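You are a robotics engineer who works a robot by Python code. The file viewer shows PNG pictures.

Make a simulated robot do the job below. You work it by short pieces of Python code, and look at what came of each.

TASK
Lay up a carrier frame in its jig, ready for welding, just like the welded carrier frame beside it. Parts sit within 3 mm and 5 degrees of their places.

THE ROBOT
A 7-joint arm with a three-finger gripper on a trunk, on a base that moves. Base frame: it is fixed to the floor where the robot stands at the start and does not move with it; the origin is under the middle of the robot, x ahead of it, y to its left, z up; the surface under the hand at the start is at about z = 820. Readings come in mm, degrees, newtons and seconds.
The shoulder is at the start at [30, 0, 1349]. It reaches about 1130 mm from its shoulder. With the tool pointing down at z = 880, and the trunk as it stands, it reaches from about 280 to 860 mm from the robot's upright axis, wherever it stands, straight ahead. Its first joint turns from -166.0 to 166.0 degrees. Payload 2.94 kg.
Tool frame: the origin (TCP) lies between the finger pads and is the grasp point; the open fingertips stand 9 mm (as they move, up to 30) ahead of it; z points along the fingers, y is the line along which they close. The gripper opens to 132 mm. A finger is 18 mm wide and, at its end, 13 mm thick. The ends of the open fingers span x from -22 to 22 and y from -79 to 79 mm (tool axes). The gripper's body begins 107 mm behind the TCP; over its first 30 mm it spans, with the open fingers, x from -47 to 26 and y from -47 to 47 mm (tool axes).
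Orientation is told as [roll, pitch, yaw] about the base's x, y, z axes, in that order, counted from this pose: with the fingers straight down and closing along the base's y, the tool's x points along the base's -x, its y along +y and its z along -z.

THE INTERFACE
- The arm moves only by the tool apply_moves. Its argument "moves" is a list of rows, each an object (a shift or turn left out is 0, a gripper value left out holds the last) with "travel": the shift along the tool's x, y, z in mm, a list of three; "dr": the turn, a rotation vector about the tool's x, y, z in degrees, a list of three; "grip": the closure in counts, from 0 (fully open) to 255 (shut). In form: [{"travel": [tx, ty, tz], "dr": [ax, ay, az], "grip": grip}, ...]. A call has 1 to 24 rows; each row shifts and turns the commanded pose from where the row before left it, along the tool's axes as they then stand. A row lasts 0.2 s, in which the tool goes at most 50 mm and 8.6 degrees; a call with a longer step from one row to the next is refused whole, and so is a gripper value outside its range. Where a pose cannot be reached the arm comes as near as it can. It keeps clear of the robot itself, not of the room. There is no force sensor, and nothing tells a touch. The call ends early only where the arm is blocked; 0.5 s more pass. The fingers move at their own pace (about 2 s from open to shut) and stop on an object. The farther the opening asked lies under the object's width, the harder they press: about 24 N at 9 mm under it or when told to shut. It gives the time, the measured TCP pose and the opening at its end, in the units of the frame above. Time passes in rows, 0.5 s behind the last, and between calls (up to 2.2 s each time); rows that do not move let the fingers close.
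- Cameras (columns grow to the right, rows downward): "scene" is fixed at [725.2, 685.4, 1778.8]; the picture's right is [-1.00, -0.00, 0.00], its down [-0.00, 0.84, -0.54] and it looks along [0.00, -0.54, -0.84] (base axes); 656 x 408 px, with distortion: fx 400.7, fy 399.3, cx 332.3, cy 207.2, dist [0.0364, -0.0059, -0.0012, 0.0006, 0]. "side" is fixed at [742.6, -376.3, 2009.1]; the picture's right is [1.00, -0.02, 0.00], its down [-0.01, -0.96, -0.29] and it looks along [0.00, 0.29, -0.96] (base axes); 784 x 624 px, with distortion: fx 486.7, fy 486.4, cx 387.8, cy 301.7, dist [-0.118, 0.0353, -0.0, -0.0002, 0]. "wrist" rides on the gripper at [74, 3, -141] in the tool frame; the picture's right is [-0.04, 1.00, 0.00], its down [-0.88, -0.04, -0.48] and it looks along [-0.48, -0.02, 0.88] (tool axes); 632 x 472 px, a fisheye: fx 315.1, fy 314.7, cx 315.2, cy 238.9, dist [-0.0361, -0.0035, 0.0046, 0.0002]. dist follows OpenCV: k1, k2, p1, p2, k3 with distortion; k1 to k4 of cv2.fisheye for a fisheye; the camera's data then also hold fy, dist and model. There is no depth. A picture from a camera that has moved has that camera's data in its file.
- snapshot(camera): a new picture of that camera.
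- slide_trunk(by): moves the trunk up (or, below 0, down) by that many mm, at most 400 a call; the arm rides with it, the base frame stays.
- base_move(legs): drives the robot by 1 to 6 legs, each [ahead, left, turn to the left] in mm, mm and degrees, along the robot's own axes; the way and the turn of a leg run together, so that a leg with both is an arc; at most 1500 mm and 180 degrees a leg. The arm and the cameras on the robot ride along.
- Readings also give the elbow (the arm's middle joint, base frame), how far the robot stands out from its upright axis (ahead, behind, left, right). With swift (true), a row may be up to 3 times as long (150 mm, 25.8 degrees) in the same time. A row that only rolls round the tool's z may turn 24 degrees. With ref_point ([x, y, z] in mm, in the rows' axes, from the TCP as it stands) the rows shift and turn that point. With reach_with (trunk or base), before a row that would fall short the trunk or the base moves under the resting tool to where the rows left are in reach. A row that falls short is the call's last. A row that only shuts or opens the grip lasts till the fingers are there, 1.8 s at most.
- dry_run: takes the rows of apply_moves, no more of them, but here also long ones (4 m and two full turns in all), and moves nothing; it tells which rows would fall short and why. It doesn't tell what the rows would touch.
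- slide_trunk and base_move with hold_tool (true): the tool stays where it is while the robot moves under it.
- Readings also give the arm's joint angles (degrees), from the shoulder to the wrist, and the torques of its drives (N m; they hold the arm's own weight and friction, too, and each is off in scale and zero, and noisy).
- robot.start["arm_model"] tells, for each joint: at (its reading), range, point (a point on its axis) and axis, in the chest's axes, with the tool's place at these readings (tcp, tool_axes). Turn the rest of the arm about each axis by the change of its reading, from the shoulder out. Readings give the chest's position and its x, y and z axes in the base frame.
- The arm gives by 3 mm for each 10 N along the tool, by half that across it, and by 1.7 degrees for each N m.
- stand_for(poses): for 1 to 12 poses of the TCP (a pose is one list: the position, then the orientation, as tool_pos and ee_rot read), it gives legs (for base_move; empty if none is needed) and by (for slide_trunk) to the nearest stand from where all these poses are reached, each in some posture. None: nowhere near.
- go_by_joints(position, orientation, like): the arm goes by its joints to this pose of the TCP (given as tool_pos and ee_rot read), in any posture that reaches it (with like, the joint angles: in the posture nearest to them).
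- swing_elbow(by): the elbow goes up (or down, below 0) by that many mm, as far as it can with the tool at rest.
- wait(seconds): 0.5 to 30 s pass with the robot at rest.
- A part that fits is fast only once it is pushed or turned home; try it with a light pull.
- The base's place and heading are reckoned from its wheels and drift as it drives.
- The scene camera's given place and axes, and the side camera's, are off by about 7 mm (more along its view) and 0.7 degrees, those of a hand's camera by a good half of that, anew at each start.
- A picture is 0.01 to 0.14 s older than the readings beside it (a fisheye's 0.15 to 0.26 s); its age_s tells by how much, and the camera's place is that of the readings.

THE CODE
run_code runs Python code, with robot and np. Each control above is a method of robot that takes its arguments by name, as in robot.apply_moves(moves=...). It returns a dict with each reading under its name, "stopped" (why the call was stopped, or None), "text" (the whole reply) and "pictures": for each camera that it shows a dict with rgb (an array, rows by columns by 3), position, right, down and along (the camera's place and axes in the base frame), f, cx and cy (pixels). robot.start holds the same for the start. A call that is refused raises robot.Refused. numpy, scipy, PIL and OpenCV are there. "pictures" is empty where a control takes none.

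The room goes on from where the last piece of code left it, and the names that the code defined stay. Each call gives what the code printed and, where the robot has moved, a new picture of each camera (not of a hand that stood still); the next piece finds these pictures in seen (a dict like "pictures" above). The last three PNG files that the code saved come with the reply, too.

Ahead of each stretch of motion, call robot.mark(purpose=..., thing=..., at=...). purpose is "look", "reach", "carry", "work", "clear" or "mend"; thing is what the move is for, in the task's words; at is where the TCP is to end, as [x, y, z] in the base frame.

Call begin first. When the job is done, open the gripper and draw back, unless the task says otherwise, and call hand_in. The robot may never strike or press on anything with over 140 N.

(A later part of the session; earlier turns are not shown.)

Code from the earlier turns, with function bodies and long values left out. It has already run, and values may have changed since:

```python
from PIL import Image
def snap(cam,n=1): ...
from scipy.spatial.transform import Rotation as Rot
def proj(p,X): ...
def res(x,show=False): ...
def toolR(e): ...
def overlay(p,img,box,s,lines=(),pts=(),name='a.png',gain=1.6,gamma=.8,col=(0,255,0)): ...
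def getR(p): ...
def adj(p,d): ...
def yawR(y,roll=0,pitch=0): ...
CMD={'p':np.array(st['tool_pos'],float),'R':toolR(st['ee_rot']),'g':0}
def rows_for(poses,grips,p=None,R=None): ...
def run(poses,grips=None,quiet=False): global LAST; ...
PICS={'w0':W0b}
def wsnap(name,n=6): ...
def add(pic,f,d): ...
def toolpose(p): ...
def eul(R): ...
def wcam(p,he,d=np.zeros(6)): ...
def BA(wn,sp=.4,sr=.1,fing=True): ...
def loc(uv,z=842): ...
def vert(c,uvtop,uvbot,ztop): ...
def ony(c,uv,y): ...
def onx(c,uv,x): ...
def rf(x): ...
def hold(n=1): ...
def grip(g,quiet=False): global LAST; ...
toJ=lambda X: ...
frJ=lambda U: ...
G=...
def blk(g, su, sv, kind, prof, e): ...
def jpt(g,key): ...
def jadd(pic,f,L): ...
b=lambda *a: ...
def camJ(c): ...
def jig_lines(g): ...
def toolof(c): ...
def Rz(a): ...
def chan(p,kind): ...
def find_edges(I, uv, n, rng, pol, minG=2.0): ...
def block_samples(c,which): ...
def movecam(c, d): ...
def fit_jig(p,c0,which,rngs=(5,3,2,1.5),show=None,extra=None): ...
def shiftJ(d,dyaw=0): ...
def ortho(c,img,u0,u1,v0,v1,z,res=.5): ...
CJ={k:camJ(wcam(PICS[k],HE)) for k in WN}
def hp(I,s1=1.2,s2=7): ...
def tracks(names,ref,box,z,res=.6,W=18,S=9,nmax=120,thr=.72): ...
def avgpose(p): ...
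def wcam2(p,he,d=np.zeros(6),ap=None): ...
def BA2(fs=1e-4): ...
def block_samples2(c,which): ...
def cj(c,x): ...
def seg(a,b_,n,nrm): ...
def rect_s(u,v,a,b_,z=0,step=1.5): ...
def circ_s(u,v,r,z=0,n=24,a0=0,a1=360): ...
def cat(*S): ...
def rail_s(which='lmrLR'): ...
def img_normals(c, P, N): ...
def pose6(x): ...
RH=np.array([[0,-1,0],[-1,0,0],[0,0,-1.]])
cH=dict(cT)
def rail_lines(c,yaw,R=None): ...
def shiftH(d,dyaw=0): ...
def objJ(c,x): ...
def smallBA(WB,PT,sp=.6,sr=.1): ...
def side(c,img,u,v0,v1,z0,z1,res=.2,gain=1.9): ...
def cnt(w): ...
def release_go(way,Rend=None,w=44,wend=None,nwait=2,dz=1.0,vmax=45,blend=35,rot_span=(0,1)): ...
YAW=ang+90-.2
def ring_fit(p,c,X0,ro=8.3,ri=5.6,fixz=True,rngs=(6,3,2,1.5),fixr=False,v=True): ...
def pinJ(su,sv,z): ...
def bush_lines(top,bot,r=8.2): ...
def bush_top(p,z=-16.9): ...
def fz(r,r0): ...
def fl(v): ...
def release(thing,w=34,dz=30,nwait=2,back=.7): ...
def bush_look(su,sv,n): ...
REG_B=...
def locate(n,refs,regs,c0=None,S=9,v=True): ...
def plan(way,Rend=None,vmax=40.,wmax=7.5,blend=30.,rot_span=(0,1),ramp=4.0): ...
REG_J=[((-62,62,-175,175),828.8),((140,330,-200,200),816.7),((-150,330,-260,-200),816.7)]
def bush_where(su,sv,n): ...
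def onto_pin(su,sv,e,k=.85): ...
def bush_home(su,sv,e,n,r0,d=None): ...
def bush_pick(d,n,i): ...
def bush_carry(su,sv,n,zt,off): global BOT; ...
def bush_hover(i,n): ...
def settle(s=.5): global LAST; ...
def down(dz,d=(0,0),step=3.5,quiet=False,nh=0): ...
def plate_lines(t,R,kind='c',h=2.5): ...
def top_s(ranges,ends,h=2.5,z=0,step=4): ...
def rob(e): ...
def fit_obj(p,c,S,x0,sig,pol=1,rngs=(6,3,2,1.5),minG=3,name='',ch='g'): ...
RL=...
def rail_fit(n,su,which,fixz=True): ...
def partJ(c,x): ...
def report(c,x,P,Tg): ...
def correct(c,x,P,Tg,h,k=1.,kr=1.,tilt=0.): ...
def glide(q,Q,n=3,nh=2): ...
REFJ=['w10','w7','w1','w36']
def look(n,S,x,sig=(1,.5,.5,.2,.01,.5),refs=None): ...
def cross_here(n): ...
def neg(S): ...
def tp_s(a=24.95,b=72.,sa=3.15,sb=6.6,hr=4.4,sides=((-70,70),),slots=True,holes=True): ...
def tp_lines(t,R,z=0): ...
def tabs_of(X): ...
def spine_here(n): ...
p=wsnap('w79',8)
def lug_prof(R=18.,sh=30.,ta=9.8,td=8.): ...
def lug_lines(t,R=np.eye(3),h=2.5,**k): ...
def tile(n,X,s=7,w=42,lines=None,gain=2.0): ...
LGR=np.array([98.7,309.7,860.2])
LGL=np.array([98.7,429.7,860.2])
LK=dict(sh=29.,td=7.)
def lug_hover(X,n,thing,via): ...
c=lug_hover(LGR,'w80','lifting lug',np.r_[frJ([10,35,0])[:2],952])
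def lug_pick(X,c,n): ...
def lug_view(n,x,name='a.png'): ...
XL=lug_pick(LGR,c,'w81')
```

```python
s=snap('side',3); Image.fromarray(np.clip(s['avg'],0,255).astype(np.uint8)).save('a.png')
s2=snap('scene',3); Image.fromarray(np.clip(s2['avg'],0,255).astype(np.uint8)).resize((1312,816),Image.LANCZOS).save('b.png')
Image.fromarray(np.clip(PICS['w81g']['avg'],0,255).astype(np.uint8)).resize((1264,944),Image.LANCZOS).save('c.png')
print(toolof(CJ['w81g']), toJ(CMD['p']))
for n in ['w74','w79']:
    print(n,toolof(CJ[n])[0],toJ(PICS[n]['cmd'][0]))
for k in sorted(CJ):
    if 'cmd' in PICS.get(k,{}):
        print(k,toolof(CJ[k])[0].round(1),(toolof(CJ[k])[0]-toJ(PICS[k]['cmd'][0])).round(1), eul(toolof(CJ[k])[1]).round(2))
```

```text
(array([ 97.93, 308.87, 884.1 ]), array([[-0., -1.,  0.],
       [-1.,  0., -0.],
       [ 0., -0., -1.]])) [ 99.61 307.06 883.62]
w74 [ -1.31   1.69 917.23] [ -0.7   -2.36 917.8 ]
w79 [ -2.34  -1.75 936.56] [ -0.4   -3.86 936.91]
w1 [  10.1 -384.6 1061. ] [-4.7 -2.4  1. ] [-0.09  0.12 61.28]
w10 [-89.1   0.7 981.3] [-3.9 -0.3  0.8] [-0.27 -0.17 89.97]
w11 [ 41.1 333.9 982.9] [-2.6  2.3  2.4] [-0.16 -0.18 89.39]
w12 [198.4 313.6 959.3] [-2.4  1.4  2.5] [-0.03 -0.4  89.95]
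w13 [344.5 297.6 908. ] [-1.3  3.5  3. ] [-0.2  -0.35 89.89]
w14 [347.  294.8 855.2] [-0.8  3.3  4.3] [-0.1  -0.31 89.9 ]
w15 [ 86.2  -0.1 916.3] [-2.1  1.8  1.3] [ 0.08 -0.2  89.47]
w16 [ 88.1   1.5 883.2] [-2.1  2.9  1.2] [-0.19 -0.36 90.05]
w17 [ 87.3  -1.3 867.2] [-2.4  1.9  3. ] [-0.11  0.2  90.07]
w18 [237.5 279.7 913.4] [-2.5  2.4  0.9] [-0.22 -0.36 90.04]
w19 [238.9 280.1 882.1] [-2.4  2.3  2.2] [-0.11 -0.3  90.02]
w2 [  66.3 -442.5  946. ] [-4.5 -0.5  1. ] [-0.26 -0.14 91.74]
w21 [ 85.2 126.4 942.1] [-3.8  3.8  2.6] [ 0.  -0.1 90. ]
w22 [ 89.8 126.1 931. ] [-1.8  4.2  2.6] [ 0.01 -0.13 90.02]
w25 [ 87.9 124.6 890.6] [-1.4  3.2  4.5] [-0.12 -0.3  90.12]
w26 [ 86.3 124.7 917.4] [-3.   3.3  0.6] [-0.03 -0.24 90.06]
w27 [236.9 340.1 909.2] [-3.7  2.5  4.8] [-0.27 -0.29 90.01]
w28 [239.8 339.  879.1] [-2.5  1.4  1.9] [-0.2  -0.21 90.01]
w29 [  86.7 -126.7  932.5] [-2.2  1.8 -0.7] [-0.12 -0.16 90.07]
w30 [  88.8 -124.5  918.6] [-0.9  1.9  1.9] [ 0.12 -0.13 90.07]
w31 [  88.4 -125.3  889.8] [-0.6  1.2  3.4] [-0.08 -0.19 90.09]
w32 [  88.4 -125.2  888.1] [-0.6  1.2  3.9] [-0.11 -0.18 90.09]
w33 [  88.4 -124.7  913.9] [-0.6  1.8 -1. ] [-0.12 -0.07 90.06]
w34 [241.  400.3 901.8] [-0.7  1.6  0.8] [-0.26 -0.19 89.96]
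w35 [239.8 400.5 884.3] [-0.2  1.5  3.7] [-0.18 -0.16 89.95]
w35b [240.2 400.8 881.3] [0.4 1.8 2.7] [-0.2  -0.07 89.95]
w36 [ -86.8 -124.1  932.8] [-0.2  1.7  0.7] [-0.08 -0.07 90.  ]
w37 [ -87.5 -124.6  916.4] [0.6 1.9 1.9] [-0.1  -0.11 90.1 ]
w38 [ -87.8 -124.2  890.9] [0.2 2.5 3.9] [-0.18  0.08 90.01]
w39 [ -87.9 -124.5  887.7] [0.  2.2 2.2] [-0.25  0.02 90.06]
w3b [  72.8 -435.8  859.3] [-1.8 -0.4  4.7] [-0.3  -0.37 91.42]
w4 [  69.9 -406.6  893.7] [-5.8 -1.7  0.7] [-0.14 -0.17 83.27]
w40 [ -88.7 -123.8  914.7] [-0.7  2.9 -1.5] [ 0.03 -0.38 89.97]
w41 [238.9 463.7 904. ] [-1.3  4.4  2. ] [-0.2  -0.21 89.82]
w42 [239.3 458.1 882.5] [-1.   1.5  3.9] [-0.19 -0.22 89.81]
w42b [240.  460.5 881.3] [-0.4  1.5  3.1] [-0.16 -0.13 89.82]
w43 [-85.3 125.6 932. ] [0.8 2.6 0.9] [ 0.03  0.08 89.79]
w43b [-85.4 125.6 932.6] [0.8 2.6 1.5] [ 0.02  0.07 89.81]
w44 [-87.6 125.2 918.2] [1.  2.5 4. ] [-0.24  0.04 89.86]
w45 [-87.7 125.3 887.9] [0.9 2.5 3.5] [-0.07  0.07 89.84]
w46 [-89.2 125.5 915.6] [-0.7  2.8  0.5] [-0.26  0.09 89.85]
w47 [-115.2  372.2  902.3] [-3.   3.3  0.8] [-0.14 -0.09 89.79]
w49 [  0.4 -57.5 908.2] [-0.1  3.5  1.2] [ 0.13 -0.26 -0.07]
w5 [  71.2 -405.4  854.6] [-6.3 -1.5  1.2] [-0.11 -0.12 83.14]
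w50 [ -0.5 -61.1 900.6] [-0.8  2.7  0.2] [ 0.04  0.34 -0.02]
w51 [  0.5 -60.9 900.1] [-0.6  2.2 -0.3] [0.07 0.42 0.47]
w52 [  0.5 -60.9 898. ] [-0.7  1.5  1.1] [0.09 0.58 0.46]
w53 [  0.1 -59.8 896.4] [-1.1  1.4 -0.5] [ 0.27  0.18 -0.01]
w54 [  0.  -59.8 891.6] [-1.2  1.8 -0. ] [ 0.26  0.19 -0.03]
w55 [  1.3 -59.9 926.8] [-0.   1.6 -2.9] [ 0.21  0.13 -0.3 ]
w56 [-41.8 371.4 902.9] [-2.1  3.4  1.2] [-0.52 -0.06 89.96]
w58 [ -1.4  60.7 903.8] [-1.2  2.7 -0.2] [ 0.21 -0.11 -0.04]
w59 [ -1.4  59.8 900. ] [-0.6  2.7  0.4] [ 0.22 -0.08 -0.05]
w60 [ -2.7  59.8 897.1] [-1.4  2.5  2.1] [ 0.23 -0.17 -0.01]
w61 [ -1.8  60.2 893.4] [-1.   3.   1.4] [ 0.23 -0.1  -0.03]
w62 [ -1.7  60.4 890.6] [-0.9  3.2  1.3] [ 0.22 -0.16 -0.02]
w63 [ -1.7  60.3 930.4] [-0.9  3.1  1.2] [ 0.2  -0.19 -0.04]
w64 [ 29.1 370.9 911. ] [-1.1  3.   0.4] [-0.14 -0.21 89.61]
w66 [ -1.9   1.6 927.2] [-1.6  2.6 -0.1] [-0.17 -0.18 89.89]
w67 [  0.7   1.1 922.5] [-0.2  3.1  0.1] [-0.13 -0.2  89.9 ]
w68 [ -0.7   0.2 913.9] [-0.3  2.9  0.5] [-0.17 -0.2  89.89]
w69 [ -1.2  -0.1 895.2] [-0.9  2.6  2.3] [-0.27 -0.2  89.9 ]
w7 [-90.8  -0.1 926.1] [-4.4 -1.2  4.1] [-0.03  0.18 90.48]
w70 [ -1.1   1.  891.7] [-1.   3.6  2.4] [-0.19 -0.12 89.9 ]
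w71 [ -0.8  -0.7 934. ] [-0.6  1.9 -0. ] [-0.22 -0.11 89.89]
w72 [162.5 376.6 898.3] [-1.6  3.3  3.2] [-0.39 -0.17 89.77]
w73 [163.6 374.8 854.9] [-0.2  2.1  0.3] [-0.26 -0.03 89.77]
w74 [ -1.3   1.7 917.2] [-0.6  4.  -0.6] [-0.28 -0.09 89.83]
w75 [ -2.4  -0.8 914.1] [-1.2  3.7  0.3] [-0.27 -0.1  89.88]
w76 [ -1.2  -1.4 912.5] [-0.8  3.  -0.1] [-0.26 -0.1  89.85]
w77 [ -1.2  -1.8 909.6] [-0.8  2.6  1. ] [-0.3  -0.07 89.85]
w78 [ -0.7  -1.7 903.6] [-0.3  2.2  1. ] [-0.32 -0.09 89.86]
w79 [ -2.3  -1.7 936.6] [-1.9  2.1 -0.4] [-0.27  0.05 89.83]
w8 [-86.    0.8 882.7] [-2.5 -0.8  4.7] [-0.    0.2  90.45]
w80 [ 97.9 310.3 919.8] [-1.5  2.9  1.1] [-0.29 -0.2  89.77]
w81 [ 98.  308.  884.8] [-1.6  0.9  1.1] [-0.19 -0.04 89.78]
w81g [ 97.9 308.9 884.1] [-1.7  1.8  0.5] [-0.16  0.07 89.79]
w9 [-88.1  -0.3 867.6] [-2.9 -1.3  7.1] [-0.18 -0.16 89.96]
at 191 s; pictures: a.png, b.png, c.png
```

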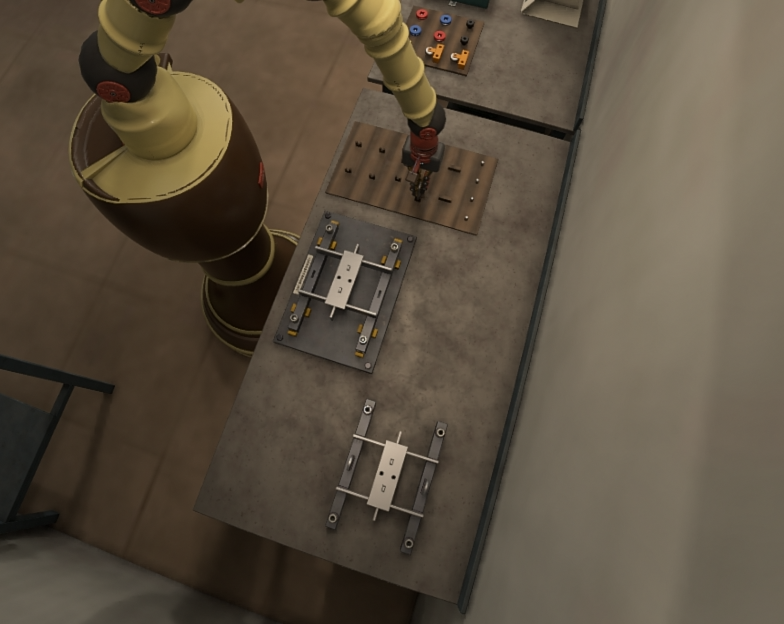

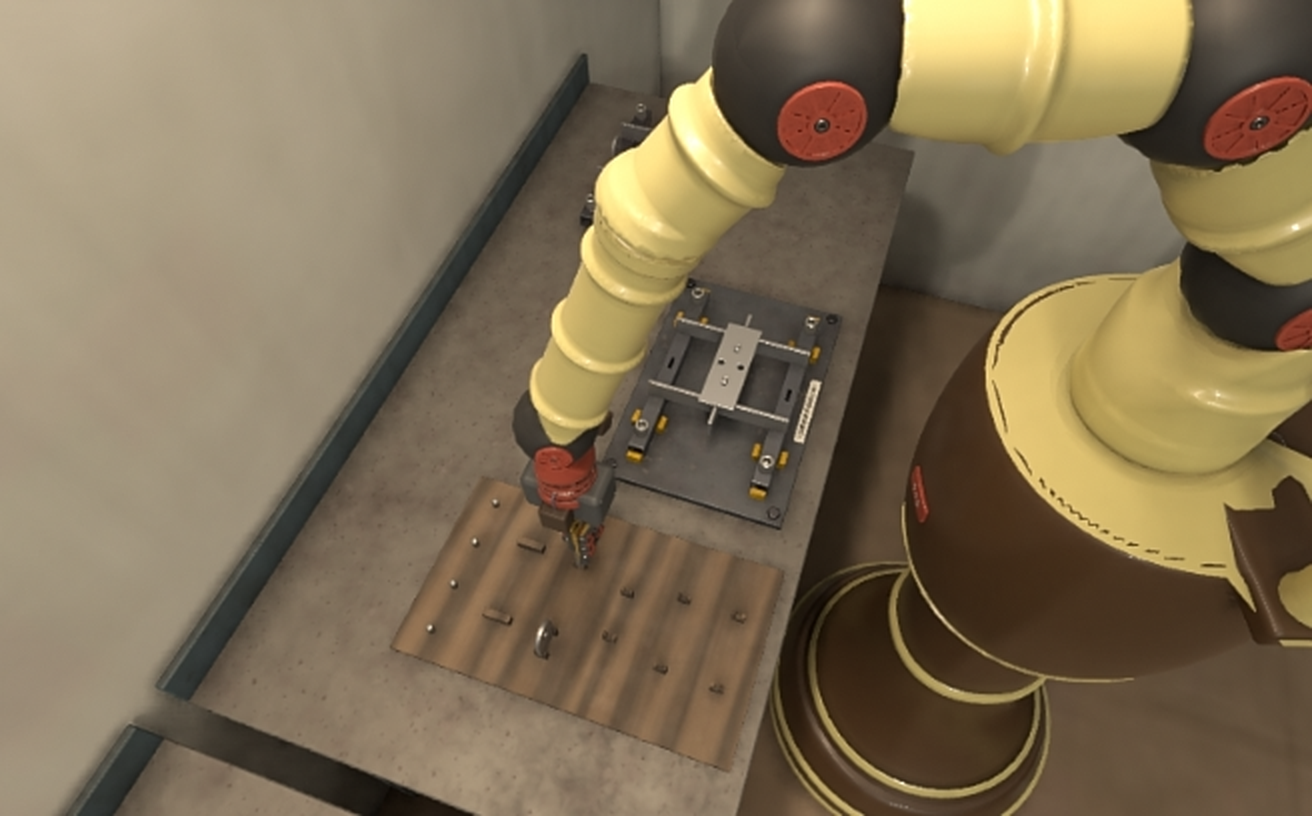

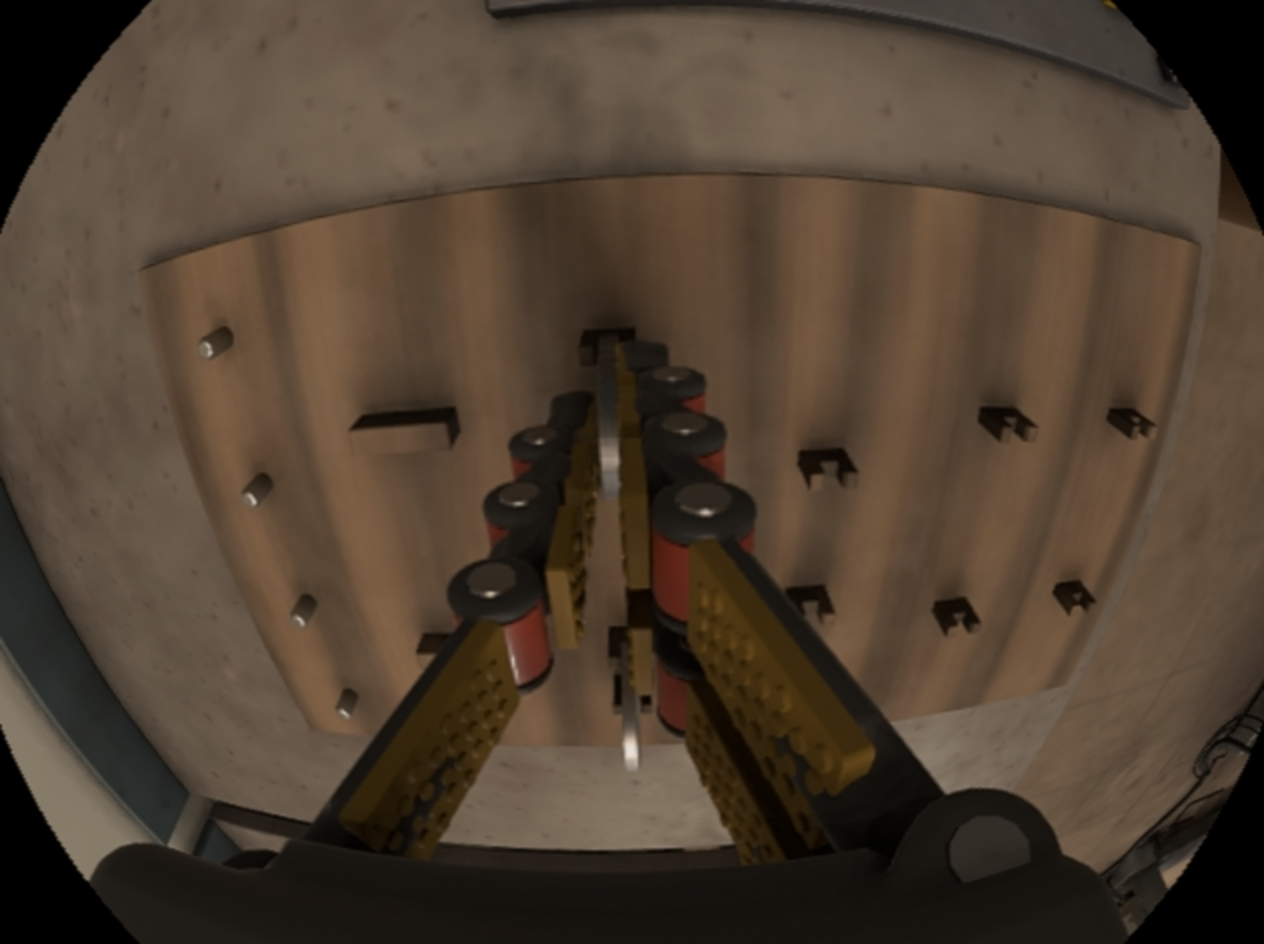

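```python
SF=np.array([87.8,0.0,853.8])
tgJ=SF+[0,-XL[1],36+23.9+7]-np.array([-2.0,2.3,.8])
robot.mark(purpose='carry',thing='first lifting lug',at=fl(frJ(SF+[0,-XL[1],52.9])))
p0=toJ(CMD['p'])
way=[frJ([p0[0],p0[1],962]),frJ([tgJ[0],tgJ[1]+6,968]),frJ(tgJ)]
poses=plan(way,yawR(YAW+.3),vmax=38,blend=32,ramp=5)
print(np.array([toJ(p) for p,_ in poses]).round(0).tolist())
r=run(poses+[poses[-1]]*3,255); R0=r
p=wsnap('w82'); c=locate('w82',REFJ+['w49'],REG_J)
PL=np.array([[0,-9.8,-36.],[0,9.8,-36.]]); TF=[SF+[0,-9.8,0],SF+[0,9.8,0]]
report(c,XL,PL,TF)
lug_view('w82',XL)
t,R=partJ(c,XL)
overlay(c,p['avg'],(255,110,365,250),7,RL+lug_lines(t,R,**LK) if isinstance(RL,list) else lug_lines(t,R,**LK),name='b.png',gain=1.8)
```

```text
[[100.0, 307.0, 895.0], [100.0, 307.0, 921.0], [99.0, 299.0, 955.0], [98.0, 265.0, 963.0], [97.0, 229.0, 964.0], [96.0, 193.0, 964.0], [95.0, 157.0, 965.0], [94.0, 121.0, 966.0], [92.0, 85.0, 966.0], [91.0, 50.0, 967.0], [90.0, 17.0, 965.0], [90.0, 1.0, 947.0], [90.0, -2.0, 931.0], [90.0, -3.0, 923.0], [90.0, -3.0, 920.0]]
18 rows t 195.0 pos [715.9, 1.5, 919.2] rot [-0.1, -0.2, 70.4] open 5.0 err [-0.43  3.68 -0.7 ] [ 0.16 -0.16 -0.35] 
 joints [30.7, 34.1, 39.7, 87.1, 0.8, 18.7, -102.7] tq [2.24, -29.87, -18.35, -10.3, 0.1, 0.19, 0.0] base [228.8, 277.3, -0.7] chest [238.1, 275.8, 1359.3]
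Traceback (most recent call last):
  File "code50", line 6, in locate
    p=PICS[n]; CJ[n]=camJ(wcam2(p,HE)) if c0 is None else c0; c0=CJ[n]
                          ~~~~~^^^^^^
  File "code26", line 12, in wcam2
    a,b_=avgpose(p) if ap is None else ap; c=adj(CAMT,he); q=dict(p)
         ~~~~~~~^^^
  File "code26", line 8, in avgpose
    a,b_=toolpose(p); a2=np.array(p['read']['tool_pos']); b2=toolR(p['read']['ee_rot'])
                                                             ~~~~~^^^^^^^^^^^^^^^^^^^^^
  File "code6", line 3, in toolR
    def toolR(e): return Rot.from_euler('xyz',e,degrees=True).as_matrix()@R0
                         ~~~~~~~~~~~~~~~~~~~~~~~~~~~~~~~~~~~~~~~~~~~~~~~~^~~
ValueError: matmul: Input operand 1 does not have enough dimensions (has 0, gufunc core with signature (n?,k),(k,m?)->(n?,m?) requires 1)
at 195 s; pictures: scene, wrist, side
```

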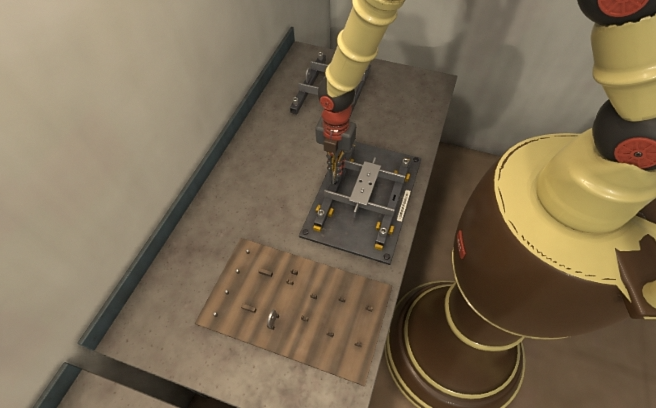

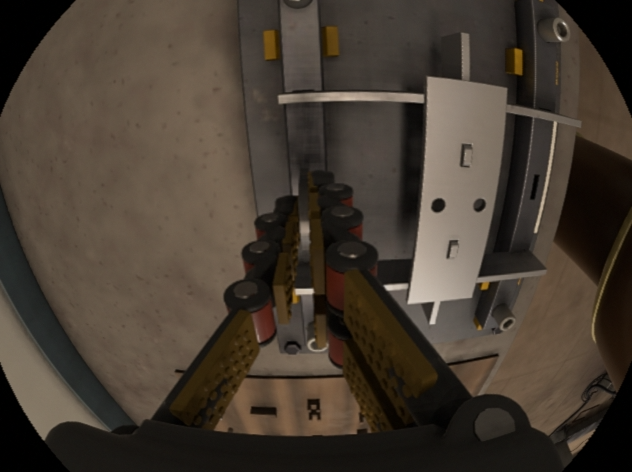

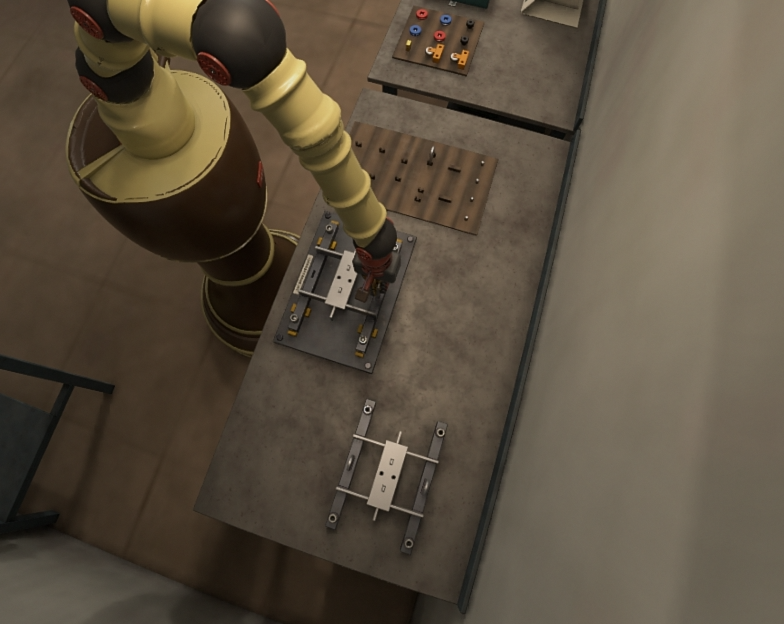

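```python
rA=R0; R0=np.diag([-1.,1.,-1.])
print(np.abs(toolR(rA['ee_rot'])-CMD['R']).max())
p=PICS['w82']; c=locate('w82',REFJ+['w49'],REG_J)
PL=np.array([[0,-9.8,-36.],[0,9.8,-36.]]); TF=[SF+[0,-9.8,0],SF+[0,9.8,0]]
report(c,XL,PL,TF)
lug_view('w82',XL)
t,R=partJ(c,XL)
print(type(RL),len(RL))
overlay(c,p['avg'],(255,110,365,250),7,list(RL)+lug_lines(t,R,**LK),name='b.png',gain=1.8)
```

```text
0.0057520785292277665
w82 locate n 276 med 0.10 d [ 0.7  -1.36 -0.15 -0.05  0.07  0.05] sd [0.06 0.07 0.11] tool [ 88.38  -0.33 919.13] [-0.06 -0.14 89.85]
points minus targets [[0.61, 0.72, 5.39], [0.66, 0.72, 5.47]] lean [-0.06 -0.21]
<class 'list'> 12
at 195 s; pictures: a.png, b.png
```

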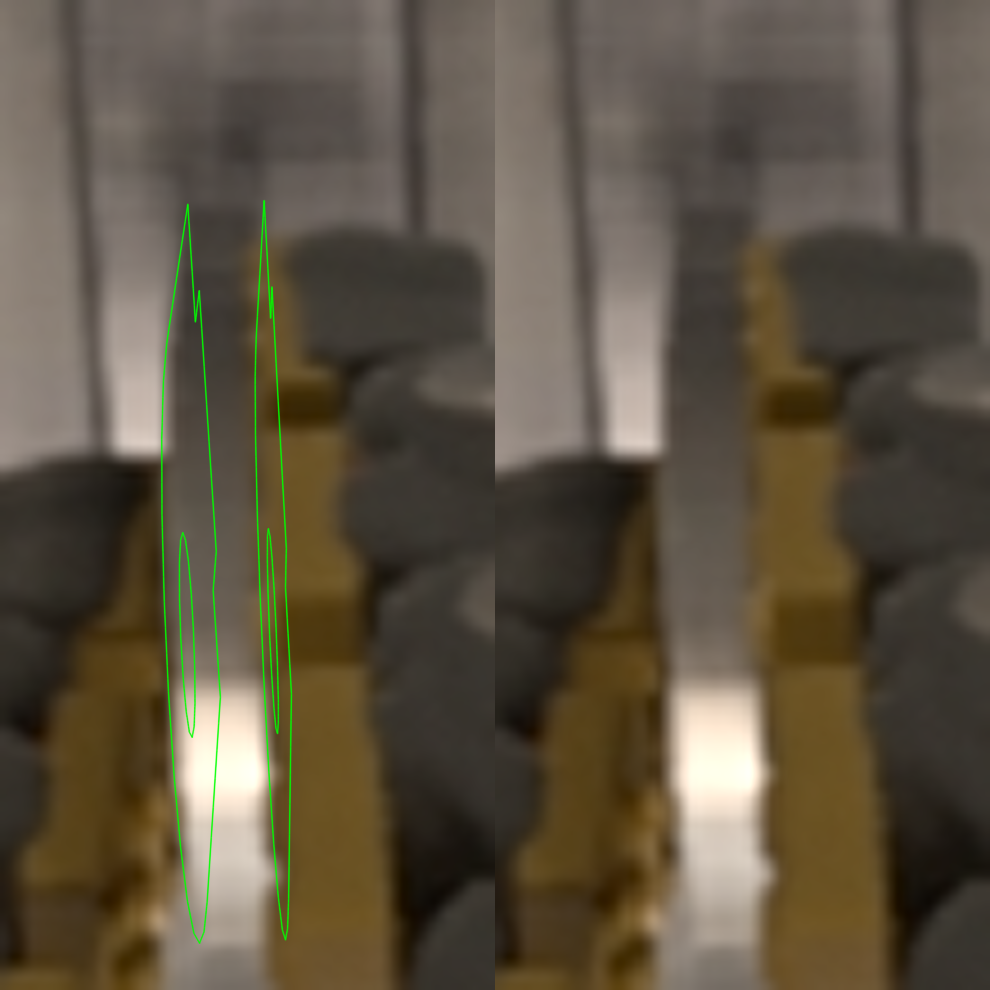

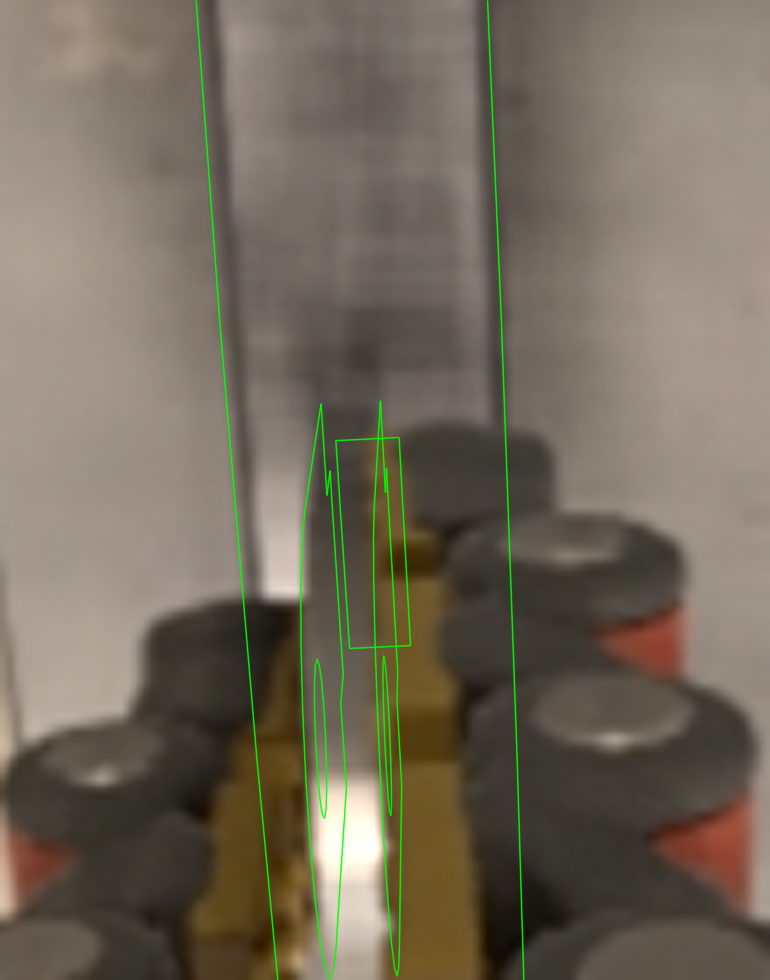

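```python
print(G)
for n in ['w49','w55','w58','w63','w66','w71','w74','w76','w79']:
    for su in (1,-1):
        try: rail_fit(n,su,'m')
        except Exception as e: print(n,su,'fail',e)
try: rail_fit('w82',-1,'m')
except Exception as e: print(e)
```

```text
{'U': 87.65, 'V': 125.0, 'gi': np.float64(13.525921010972606), 'gt': np.float64(15.973832506991323), 'go': np.float64(22.989129551759465), 'vb': np.float64(95.24541630352117), 'hl': np.float64(9.89416804885263), 'zt': np.float64(842.7030853850355), 'zc': np.float64(838.254457859097), 'zp': 828.8, 've': np.float64(151.14343793609729), 'zpin': np.float64(867.3399330451122), 'bu': np.float64(114.9834520979537), 'bv': np.float64(175.37238324041306), 'zb': np.float64(833.6194998350712)}
w49 rail +1 m fit [ 87.88  -0.01 853.8    0.     0.    -0.01] n 10 / 28 med px 0.22
w49 rail -1 m fit [-87.66  -0.02 853.8    0.     0.    -0.  ] n 28 / 28 med px 0.18
numpy/_core/fromnumeric.py:3860: RuntimeWarning: Mean of empty slice.
  return _methods._mean(a, axis=axis, dtype=dtype,
numpy/_core/_methods.py:144: RuntimeWarning: invalid value encountered in scalar divide
  ret = ret.dtype.type(ret / rcount)
w55 rail +1 m fit [ 87.65   0.   853.8    0.     0.     0.  ] n 0 / 28 med px nan
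w55 rail -1 m fit [-87.56   0.25 853.8    0.     0.     0.01] n 28 / 28 med px 0.22
w58 rail +1 m fit [ 87.34   0.36 853.8   -0.     0.     0.01] n 6 / 28 med px 0.01
w58 rail -1 m fit [-87.6    0.29 853.81  -0.     0.     0.  ] n 28 / 28 med px 0.21
w63 rail +1 m fit [ 87.65   0.   853.8    0.     0.     0.  ] n 0 / 28 med px nan
w63 rail -1 m fit [-87.68   0.27 853.8   -0.     0.    -0.01] n 28 / 28 med px 0.23
w66 rail +1 m fit [ 87.55  -0.12 853.8   -0.     0.     0.01] n 28 / 28 med px 0.16
w66 rail -1 m fit [-88.18   0.1  853.8    0.    -0.     0.04] n 28 / 28 med px 0.10
w71 rail +1 m fit [ 87.46  -0.09 853.8    0.     0.     0.02] n 28 / 28 med px 0.17
w71 rail -1 m fit [-88.19   0.19 853.8   -0.    -0.    -0.  ] n 28 / 28 med px 0.08
w74 rail +1 m fit [ 87.51  -0.2  853.8    0.     0.    -0.04] n 28 / 28 med px 0.16
w74 rail -1 m fit [-88.21   0.26 853.8    0.    -0.     0.05] n 28 / 28 med px 0.14
w76 rail +1 m fit [ 87.53  -0.15 853.8    0.     0.     0.02] n 28 / 28 med px 0.10
w76 rail -1 m fit [-88.11   0.07 853.8   -0.    -0.    -0.03] n 28 / 28 med px 0.11
w79 rail +1 m fit [ 87.4   -0.07 853.8   -0.     0.     0.02] n 28 / 28 med px 0.15
w79 rail -1 m fit [-88.19  -0.01 853.8    0.    -0.    -0.  ] n 28 / 28 med px 0.14
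w82 rail -1 m fit [-88.56   0.08 853.8    0.    -0.    -0.01] n 28 / 28 med px 0.14
at 195 s; pictures: none, as the robot has not moved
```

```python
SF=np.array([87.5,-0.1,853.8]); TF=[SF+[0,-9.8,0],SF+[0,9.8,0]]
q,Q=shiftJ([-1.0,-.6,-4.2]); r1=glide(q,Q,3,2)
p=wsnap('w83'); c=locate('w83',REFJ+['w49'],REG_J); report(c,XL,PL,TF); print('fz',fz(r1,rA))
t,R=partJ(c,XL)
overlay(c,p['avg'],(255,110,365,250),7,list(RL)+lug_lines(t,R,**LK),name='b.png',gain=1.8)
```

```text
5 rows t 196.0 pos [714.2, 0.6, 916.2] rot [-0.1, -0.2, 70.4] open 5.0 err [-0.99  3.02  0.5 ] [ 0.16 -0.16 -0.35] 
 joints [30.9, 34.4, 39.8, 86.9, 0.9, 18.5, -103.1] tq [2.21, -30.19, -18.34, -10.08, 0.11, 0.09, -0.02] base [228.8, 277.3, -0.7] chest [238.1, 275.7, 1359.3]
w83 locate n 282 med 0.09 d [ 0.37  0.2   0.87 -0.07  0.04  0.08] sd [0.05 0.06 0.11] tool [ 87.3   -1.02 915.83] [-0.06 -0.11 89.85]
points minus targets [[-0.17, 0.1, 2.1], [-0.11, 0.1, 2.16]] lean [-0.06 -0.18]
fz -0.6096808995330772
at 196 s; pictures: scene, wrist, side, b.png
```

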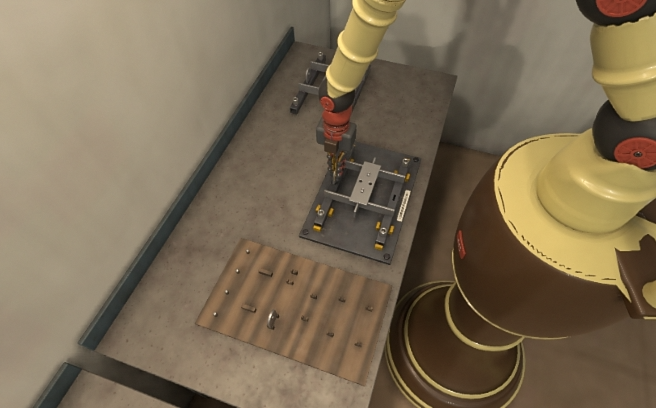

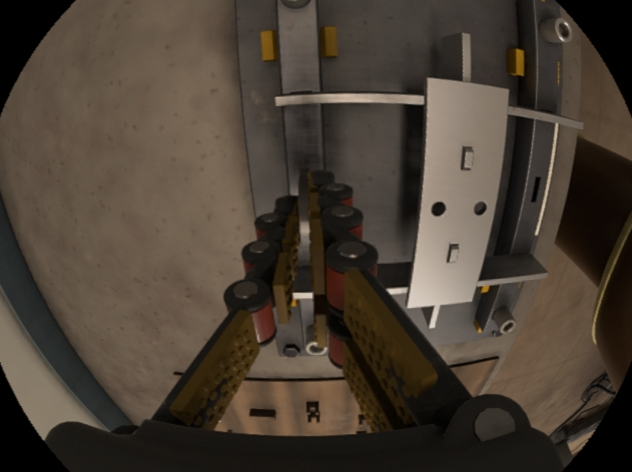

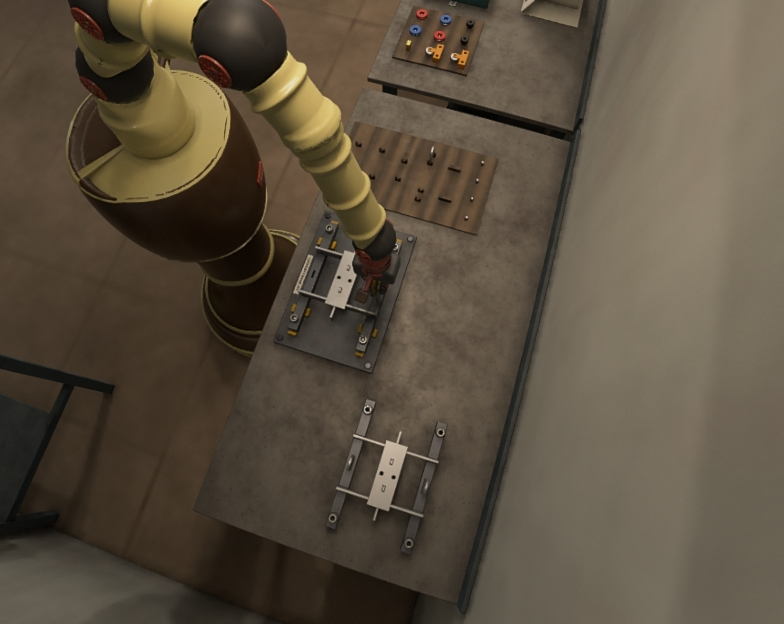

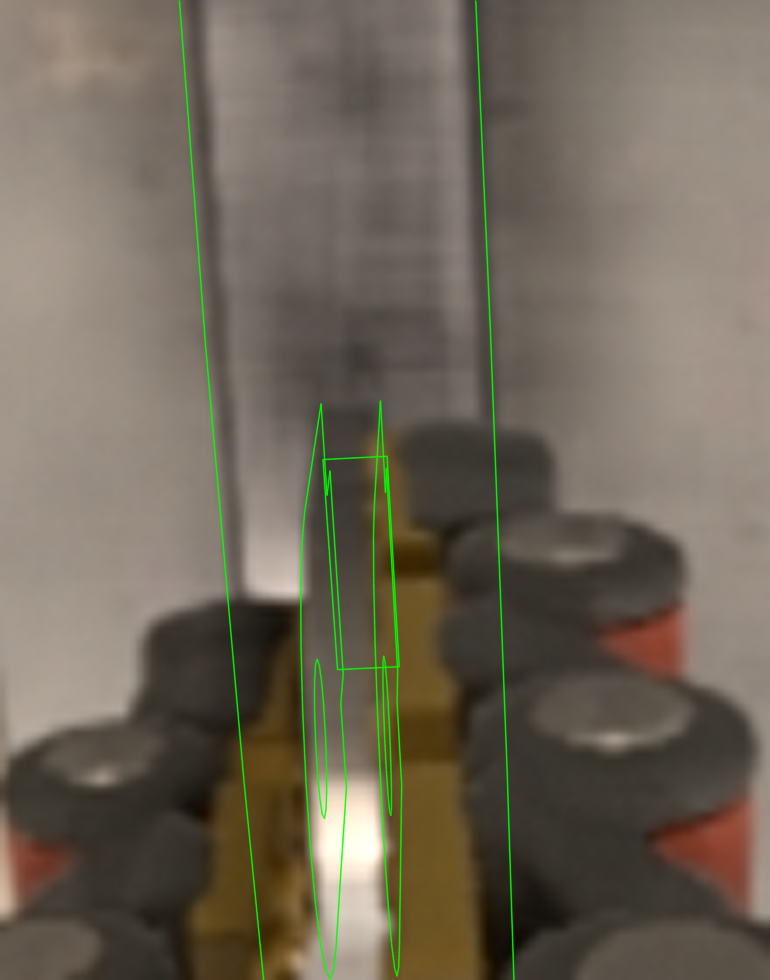

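```python
r2=down(5.0,step=2.6)
p=wsnap('w84'); c=locate('w84',REFJ+['w49'],REG_J); report(c,XL,PL,TF); print('fz',fz(r2,r1))
lug_view('w84',XL)
```

```text
2 rows t 196.7 pos [716.2, 0.7, 911.4] rot [0.0, -0.2, 70.4] open 5.0 err [1.01 3.12 0.7 ] [ 0.19 -0.07 -0.35] 
 joints [30.8, 35.2, 39.9, 86.3, 0.9, 18.4, -102.9] tq [1.72, -30.47, -19.11, -10.64, 0.03, -0.13, 0.05] base [228.8, 277.3, -0.7] chest [238.0, 275.6, 1359.3]
w84 locate n 279 med 0.09 d [-0.86 -0.85  1.55 -0.1  -0.08  0.11] sd [0.05 0.06 0.11] tool [ 87.59  -1.03 912.42] [-0.07 -0.12 89.85]
points minus targets [[0.14, 0.11, -1.32], [0.19, 0.11, -1.25]] lean [-0.07 -0.19]
fz -0.53172871880744
at 197 s; pictures: scene, wrist, side, a.png
```

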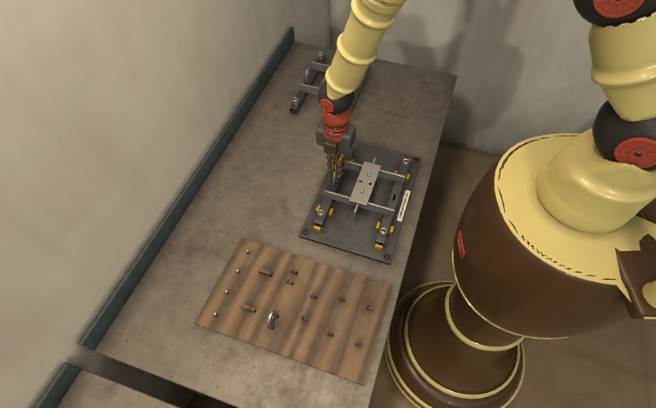

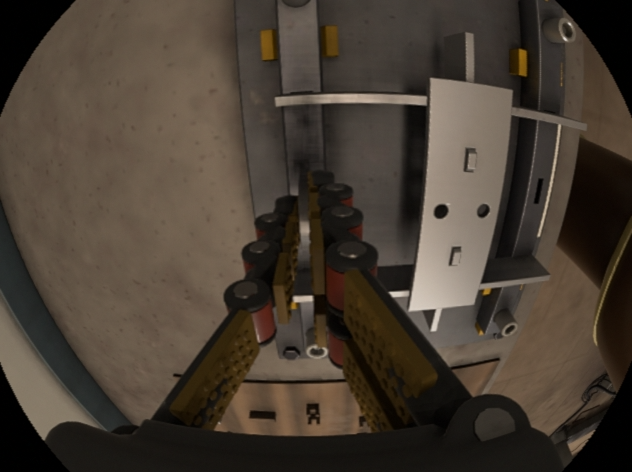

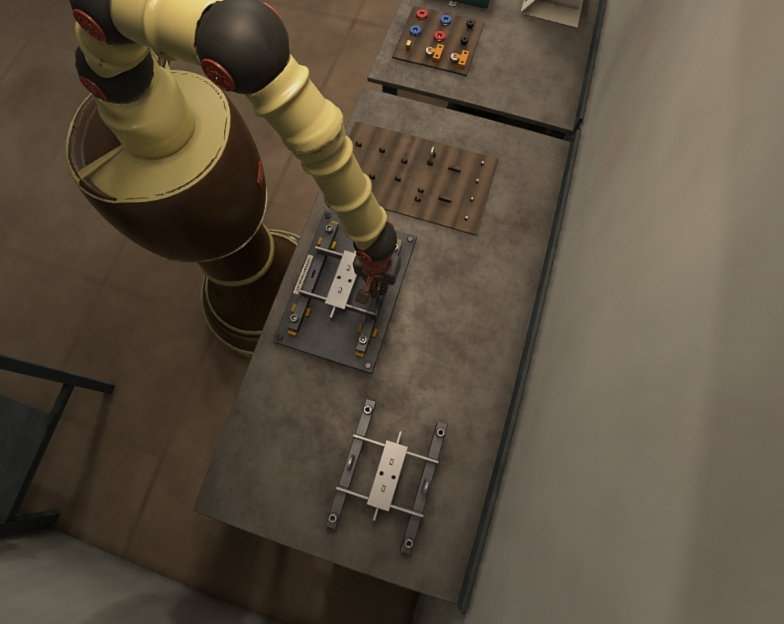

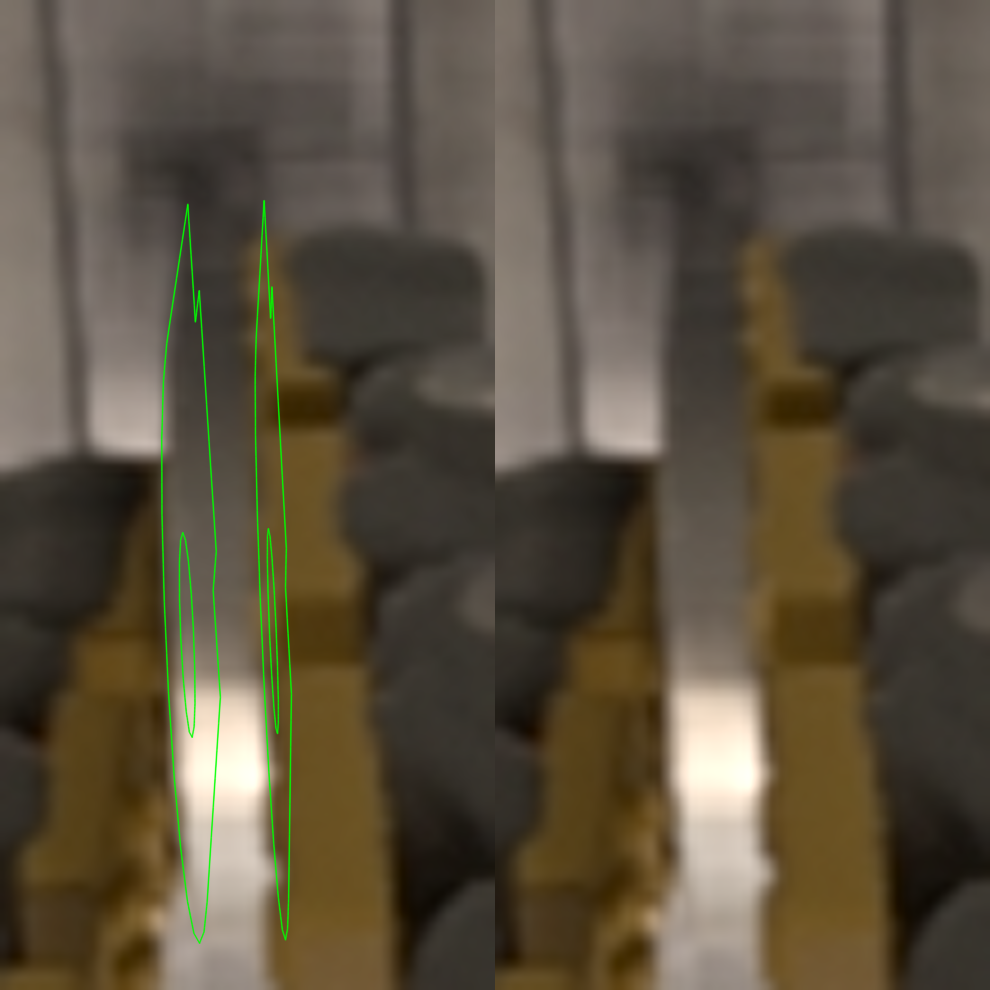

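```python
r3=down(5.5,step=2.8,nh=1)
p=wsnap('w85'); c=locate('w85',REFJ+['w49'],REG_J); report(c,XL,PL,TF); print('fz',fz(r3,r1))
lug_view('w85',XL)
```

```text
3 rows t 197.4 pos [715.8, 0.0, 906.1] rot [-0.1, -0.2, 70.4] open 5.0 err [0.61 2.42 0.9 ] [ 0.16 -0.16 -0.35] 
 joints [30.8, 35.6, 40.0, 86.1, 0.9, 18.0, -102.9] tq [1.84, -30.37, -18.57, -10.02, 0.17, 0.1, -0.08] base [228.8, 277.3, -0.7] chest [238.1, 275.6, 1359.3]
w85 locate n 283 med 0.09 d [-0.02  0.91  1.94 -0.06  0.03  0.14] sd [0.05 0.06 0.1 ] tool [ 87.83  -0.57 907.44] [-0.06 -0.11 89.86]
points minus targets [[0.37, 0.55, -6.29], [0.42, 0.55, -6.23]] lean [-0.06 -0.18]
fz -0.34188010639721605
at 197 s; pictures: scene, wrist, side, a.png
```

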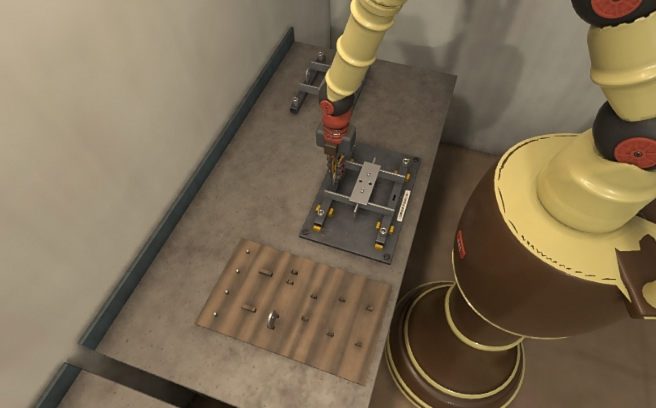

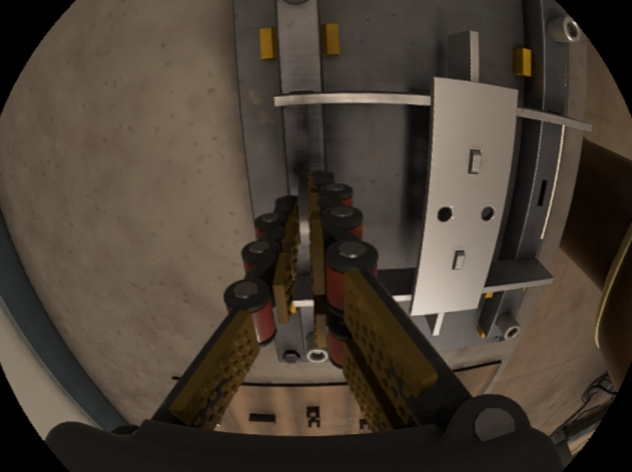

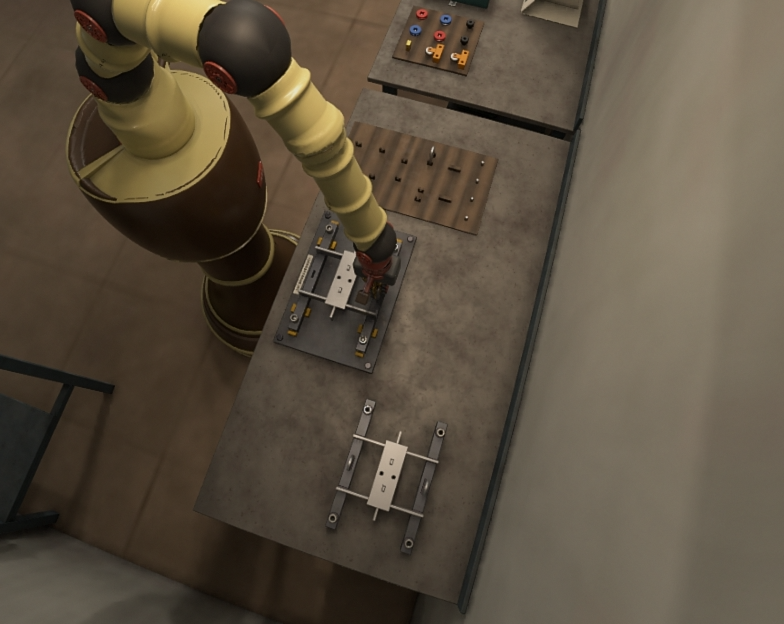

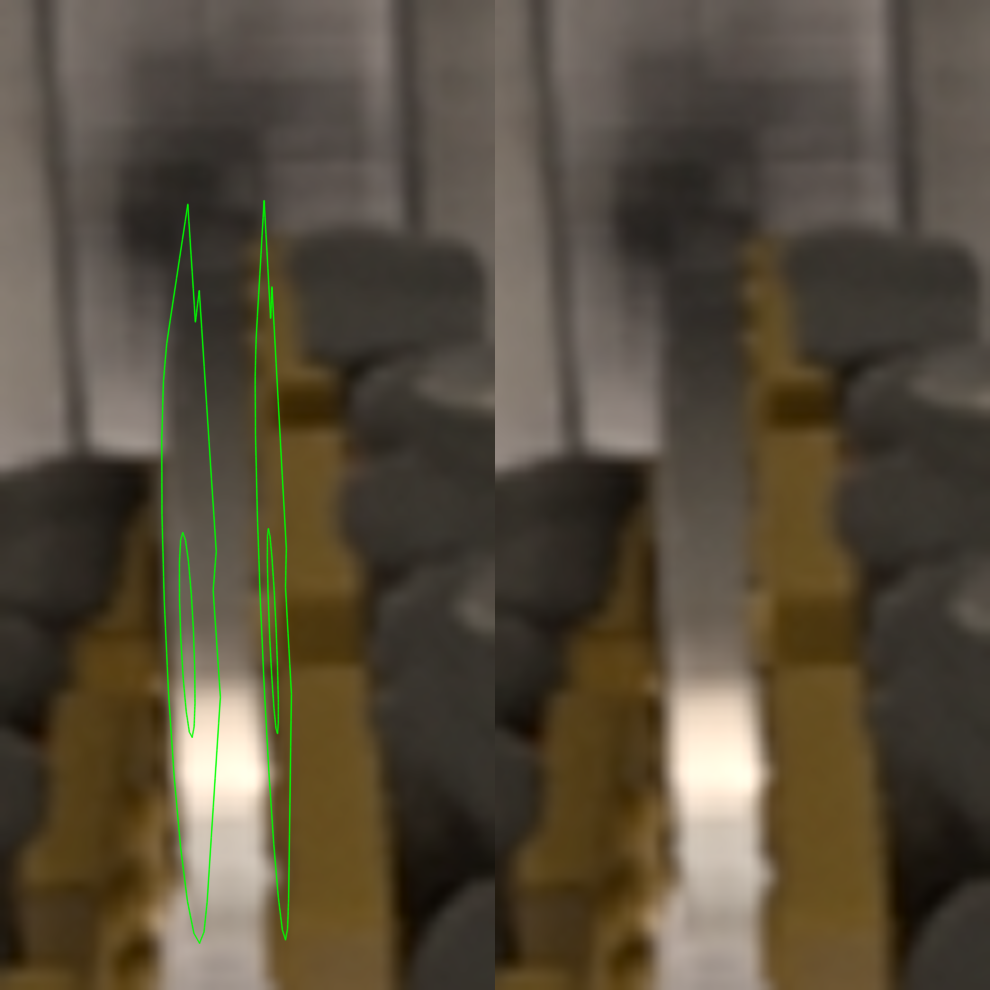

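```python
r4=down(2.6,d=(-.2,-.2),step=2.8,nh=1)
p=wsnap('w86'); c=locate('w86',REFJ+['w49'],REG_J); report(c,XL,PL,TF); print('fz',fz(r4,r1))
lug_view('w86',XL)
```

```text
2 rows t 197.9 pos [715.6, 0.1, 905.9] rot [-0.3, 0.0, 70.5] open 5.0 err [0.66 2.64 3.3 ] [-0.1  -0.28 -0.25] 
 joints [30.8, 35.7, 40.1, 86.0, 0.6, 17.8, -102.7] tq [2.61, -25.18, -15.4, -9.25, -0.07, 0.02, 0.03] base [228.8, 277.3, -0.7] chest [237.1, 277.0, 1358.3]
w86 locate n 286 med 0.09 d [-0.23  0.16  0.07  0.13  0.16  0.04] sd [0.05 0.05 0.1 ] tool [ 87.76  -0.58 905.83] [-0.14 -0.09 89.88]
points minus targets [[0.38, 0.51, -7.9], [0.43, 0.51, -7.85]] lean [-0.14 -0.16]
fz 9.491450871406903
at 198 s; pictures: scene, wrist, side, a.png
```

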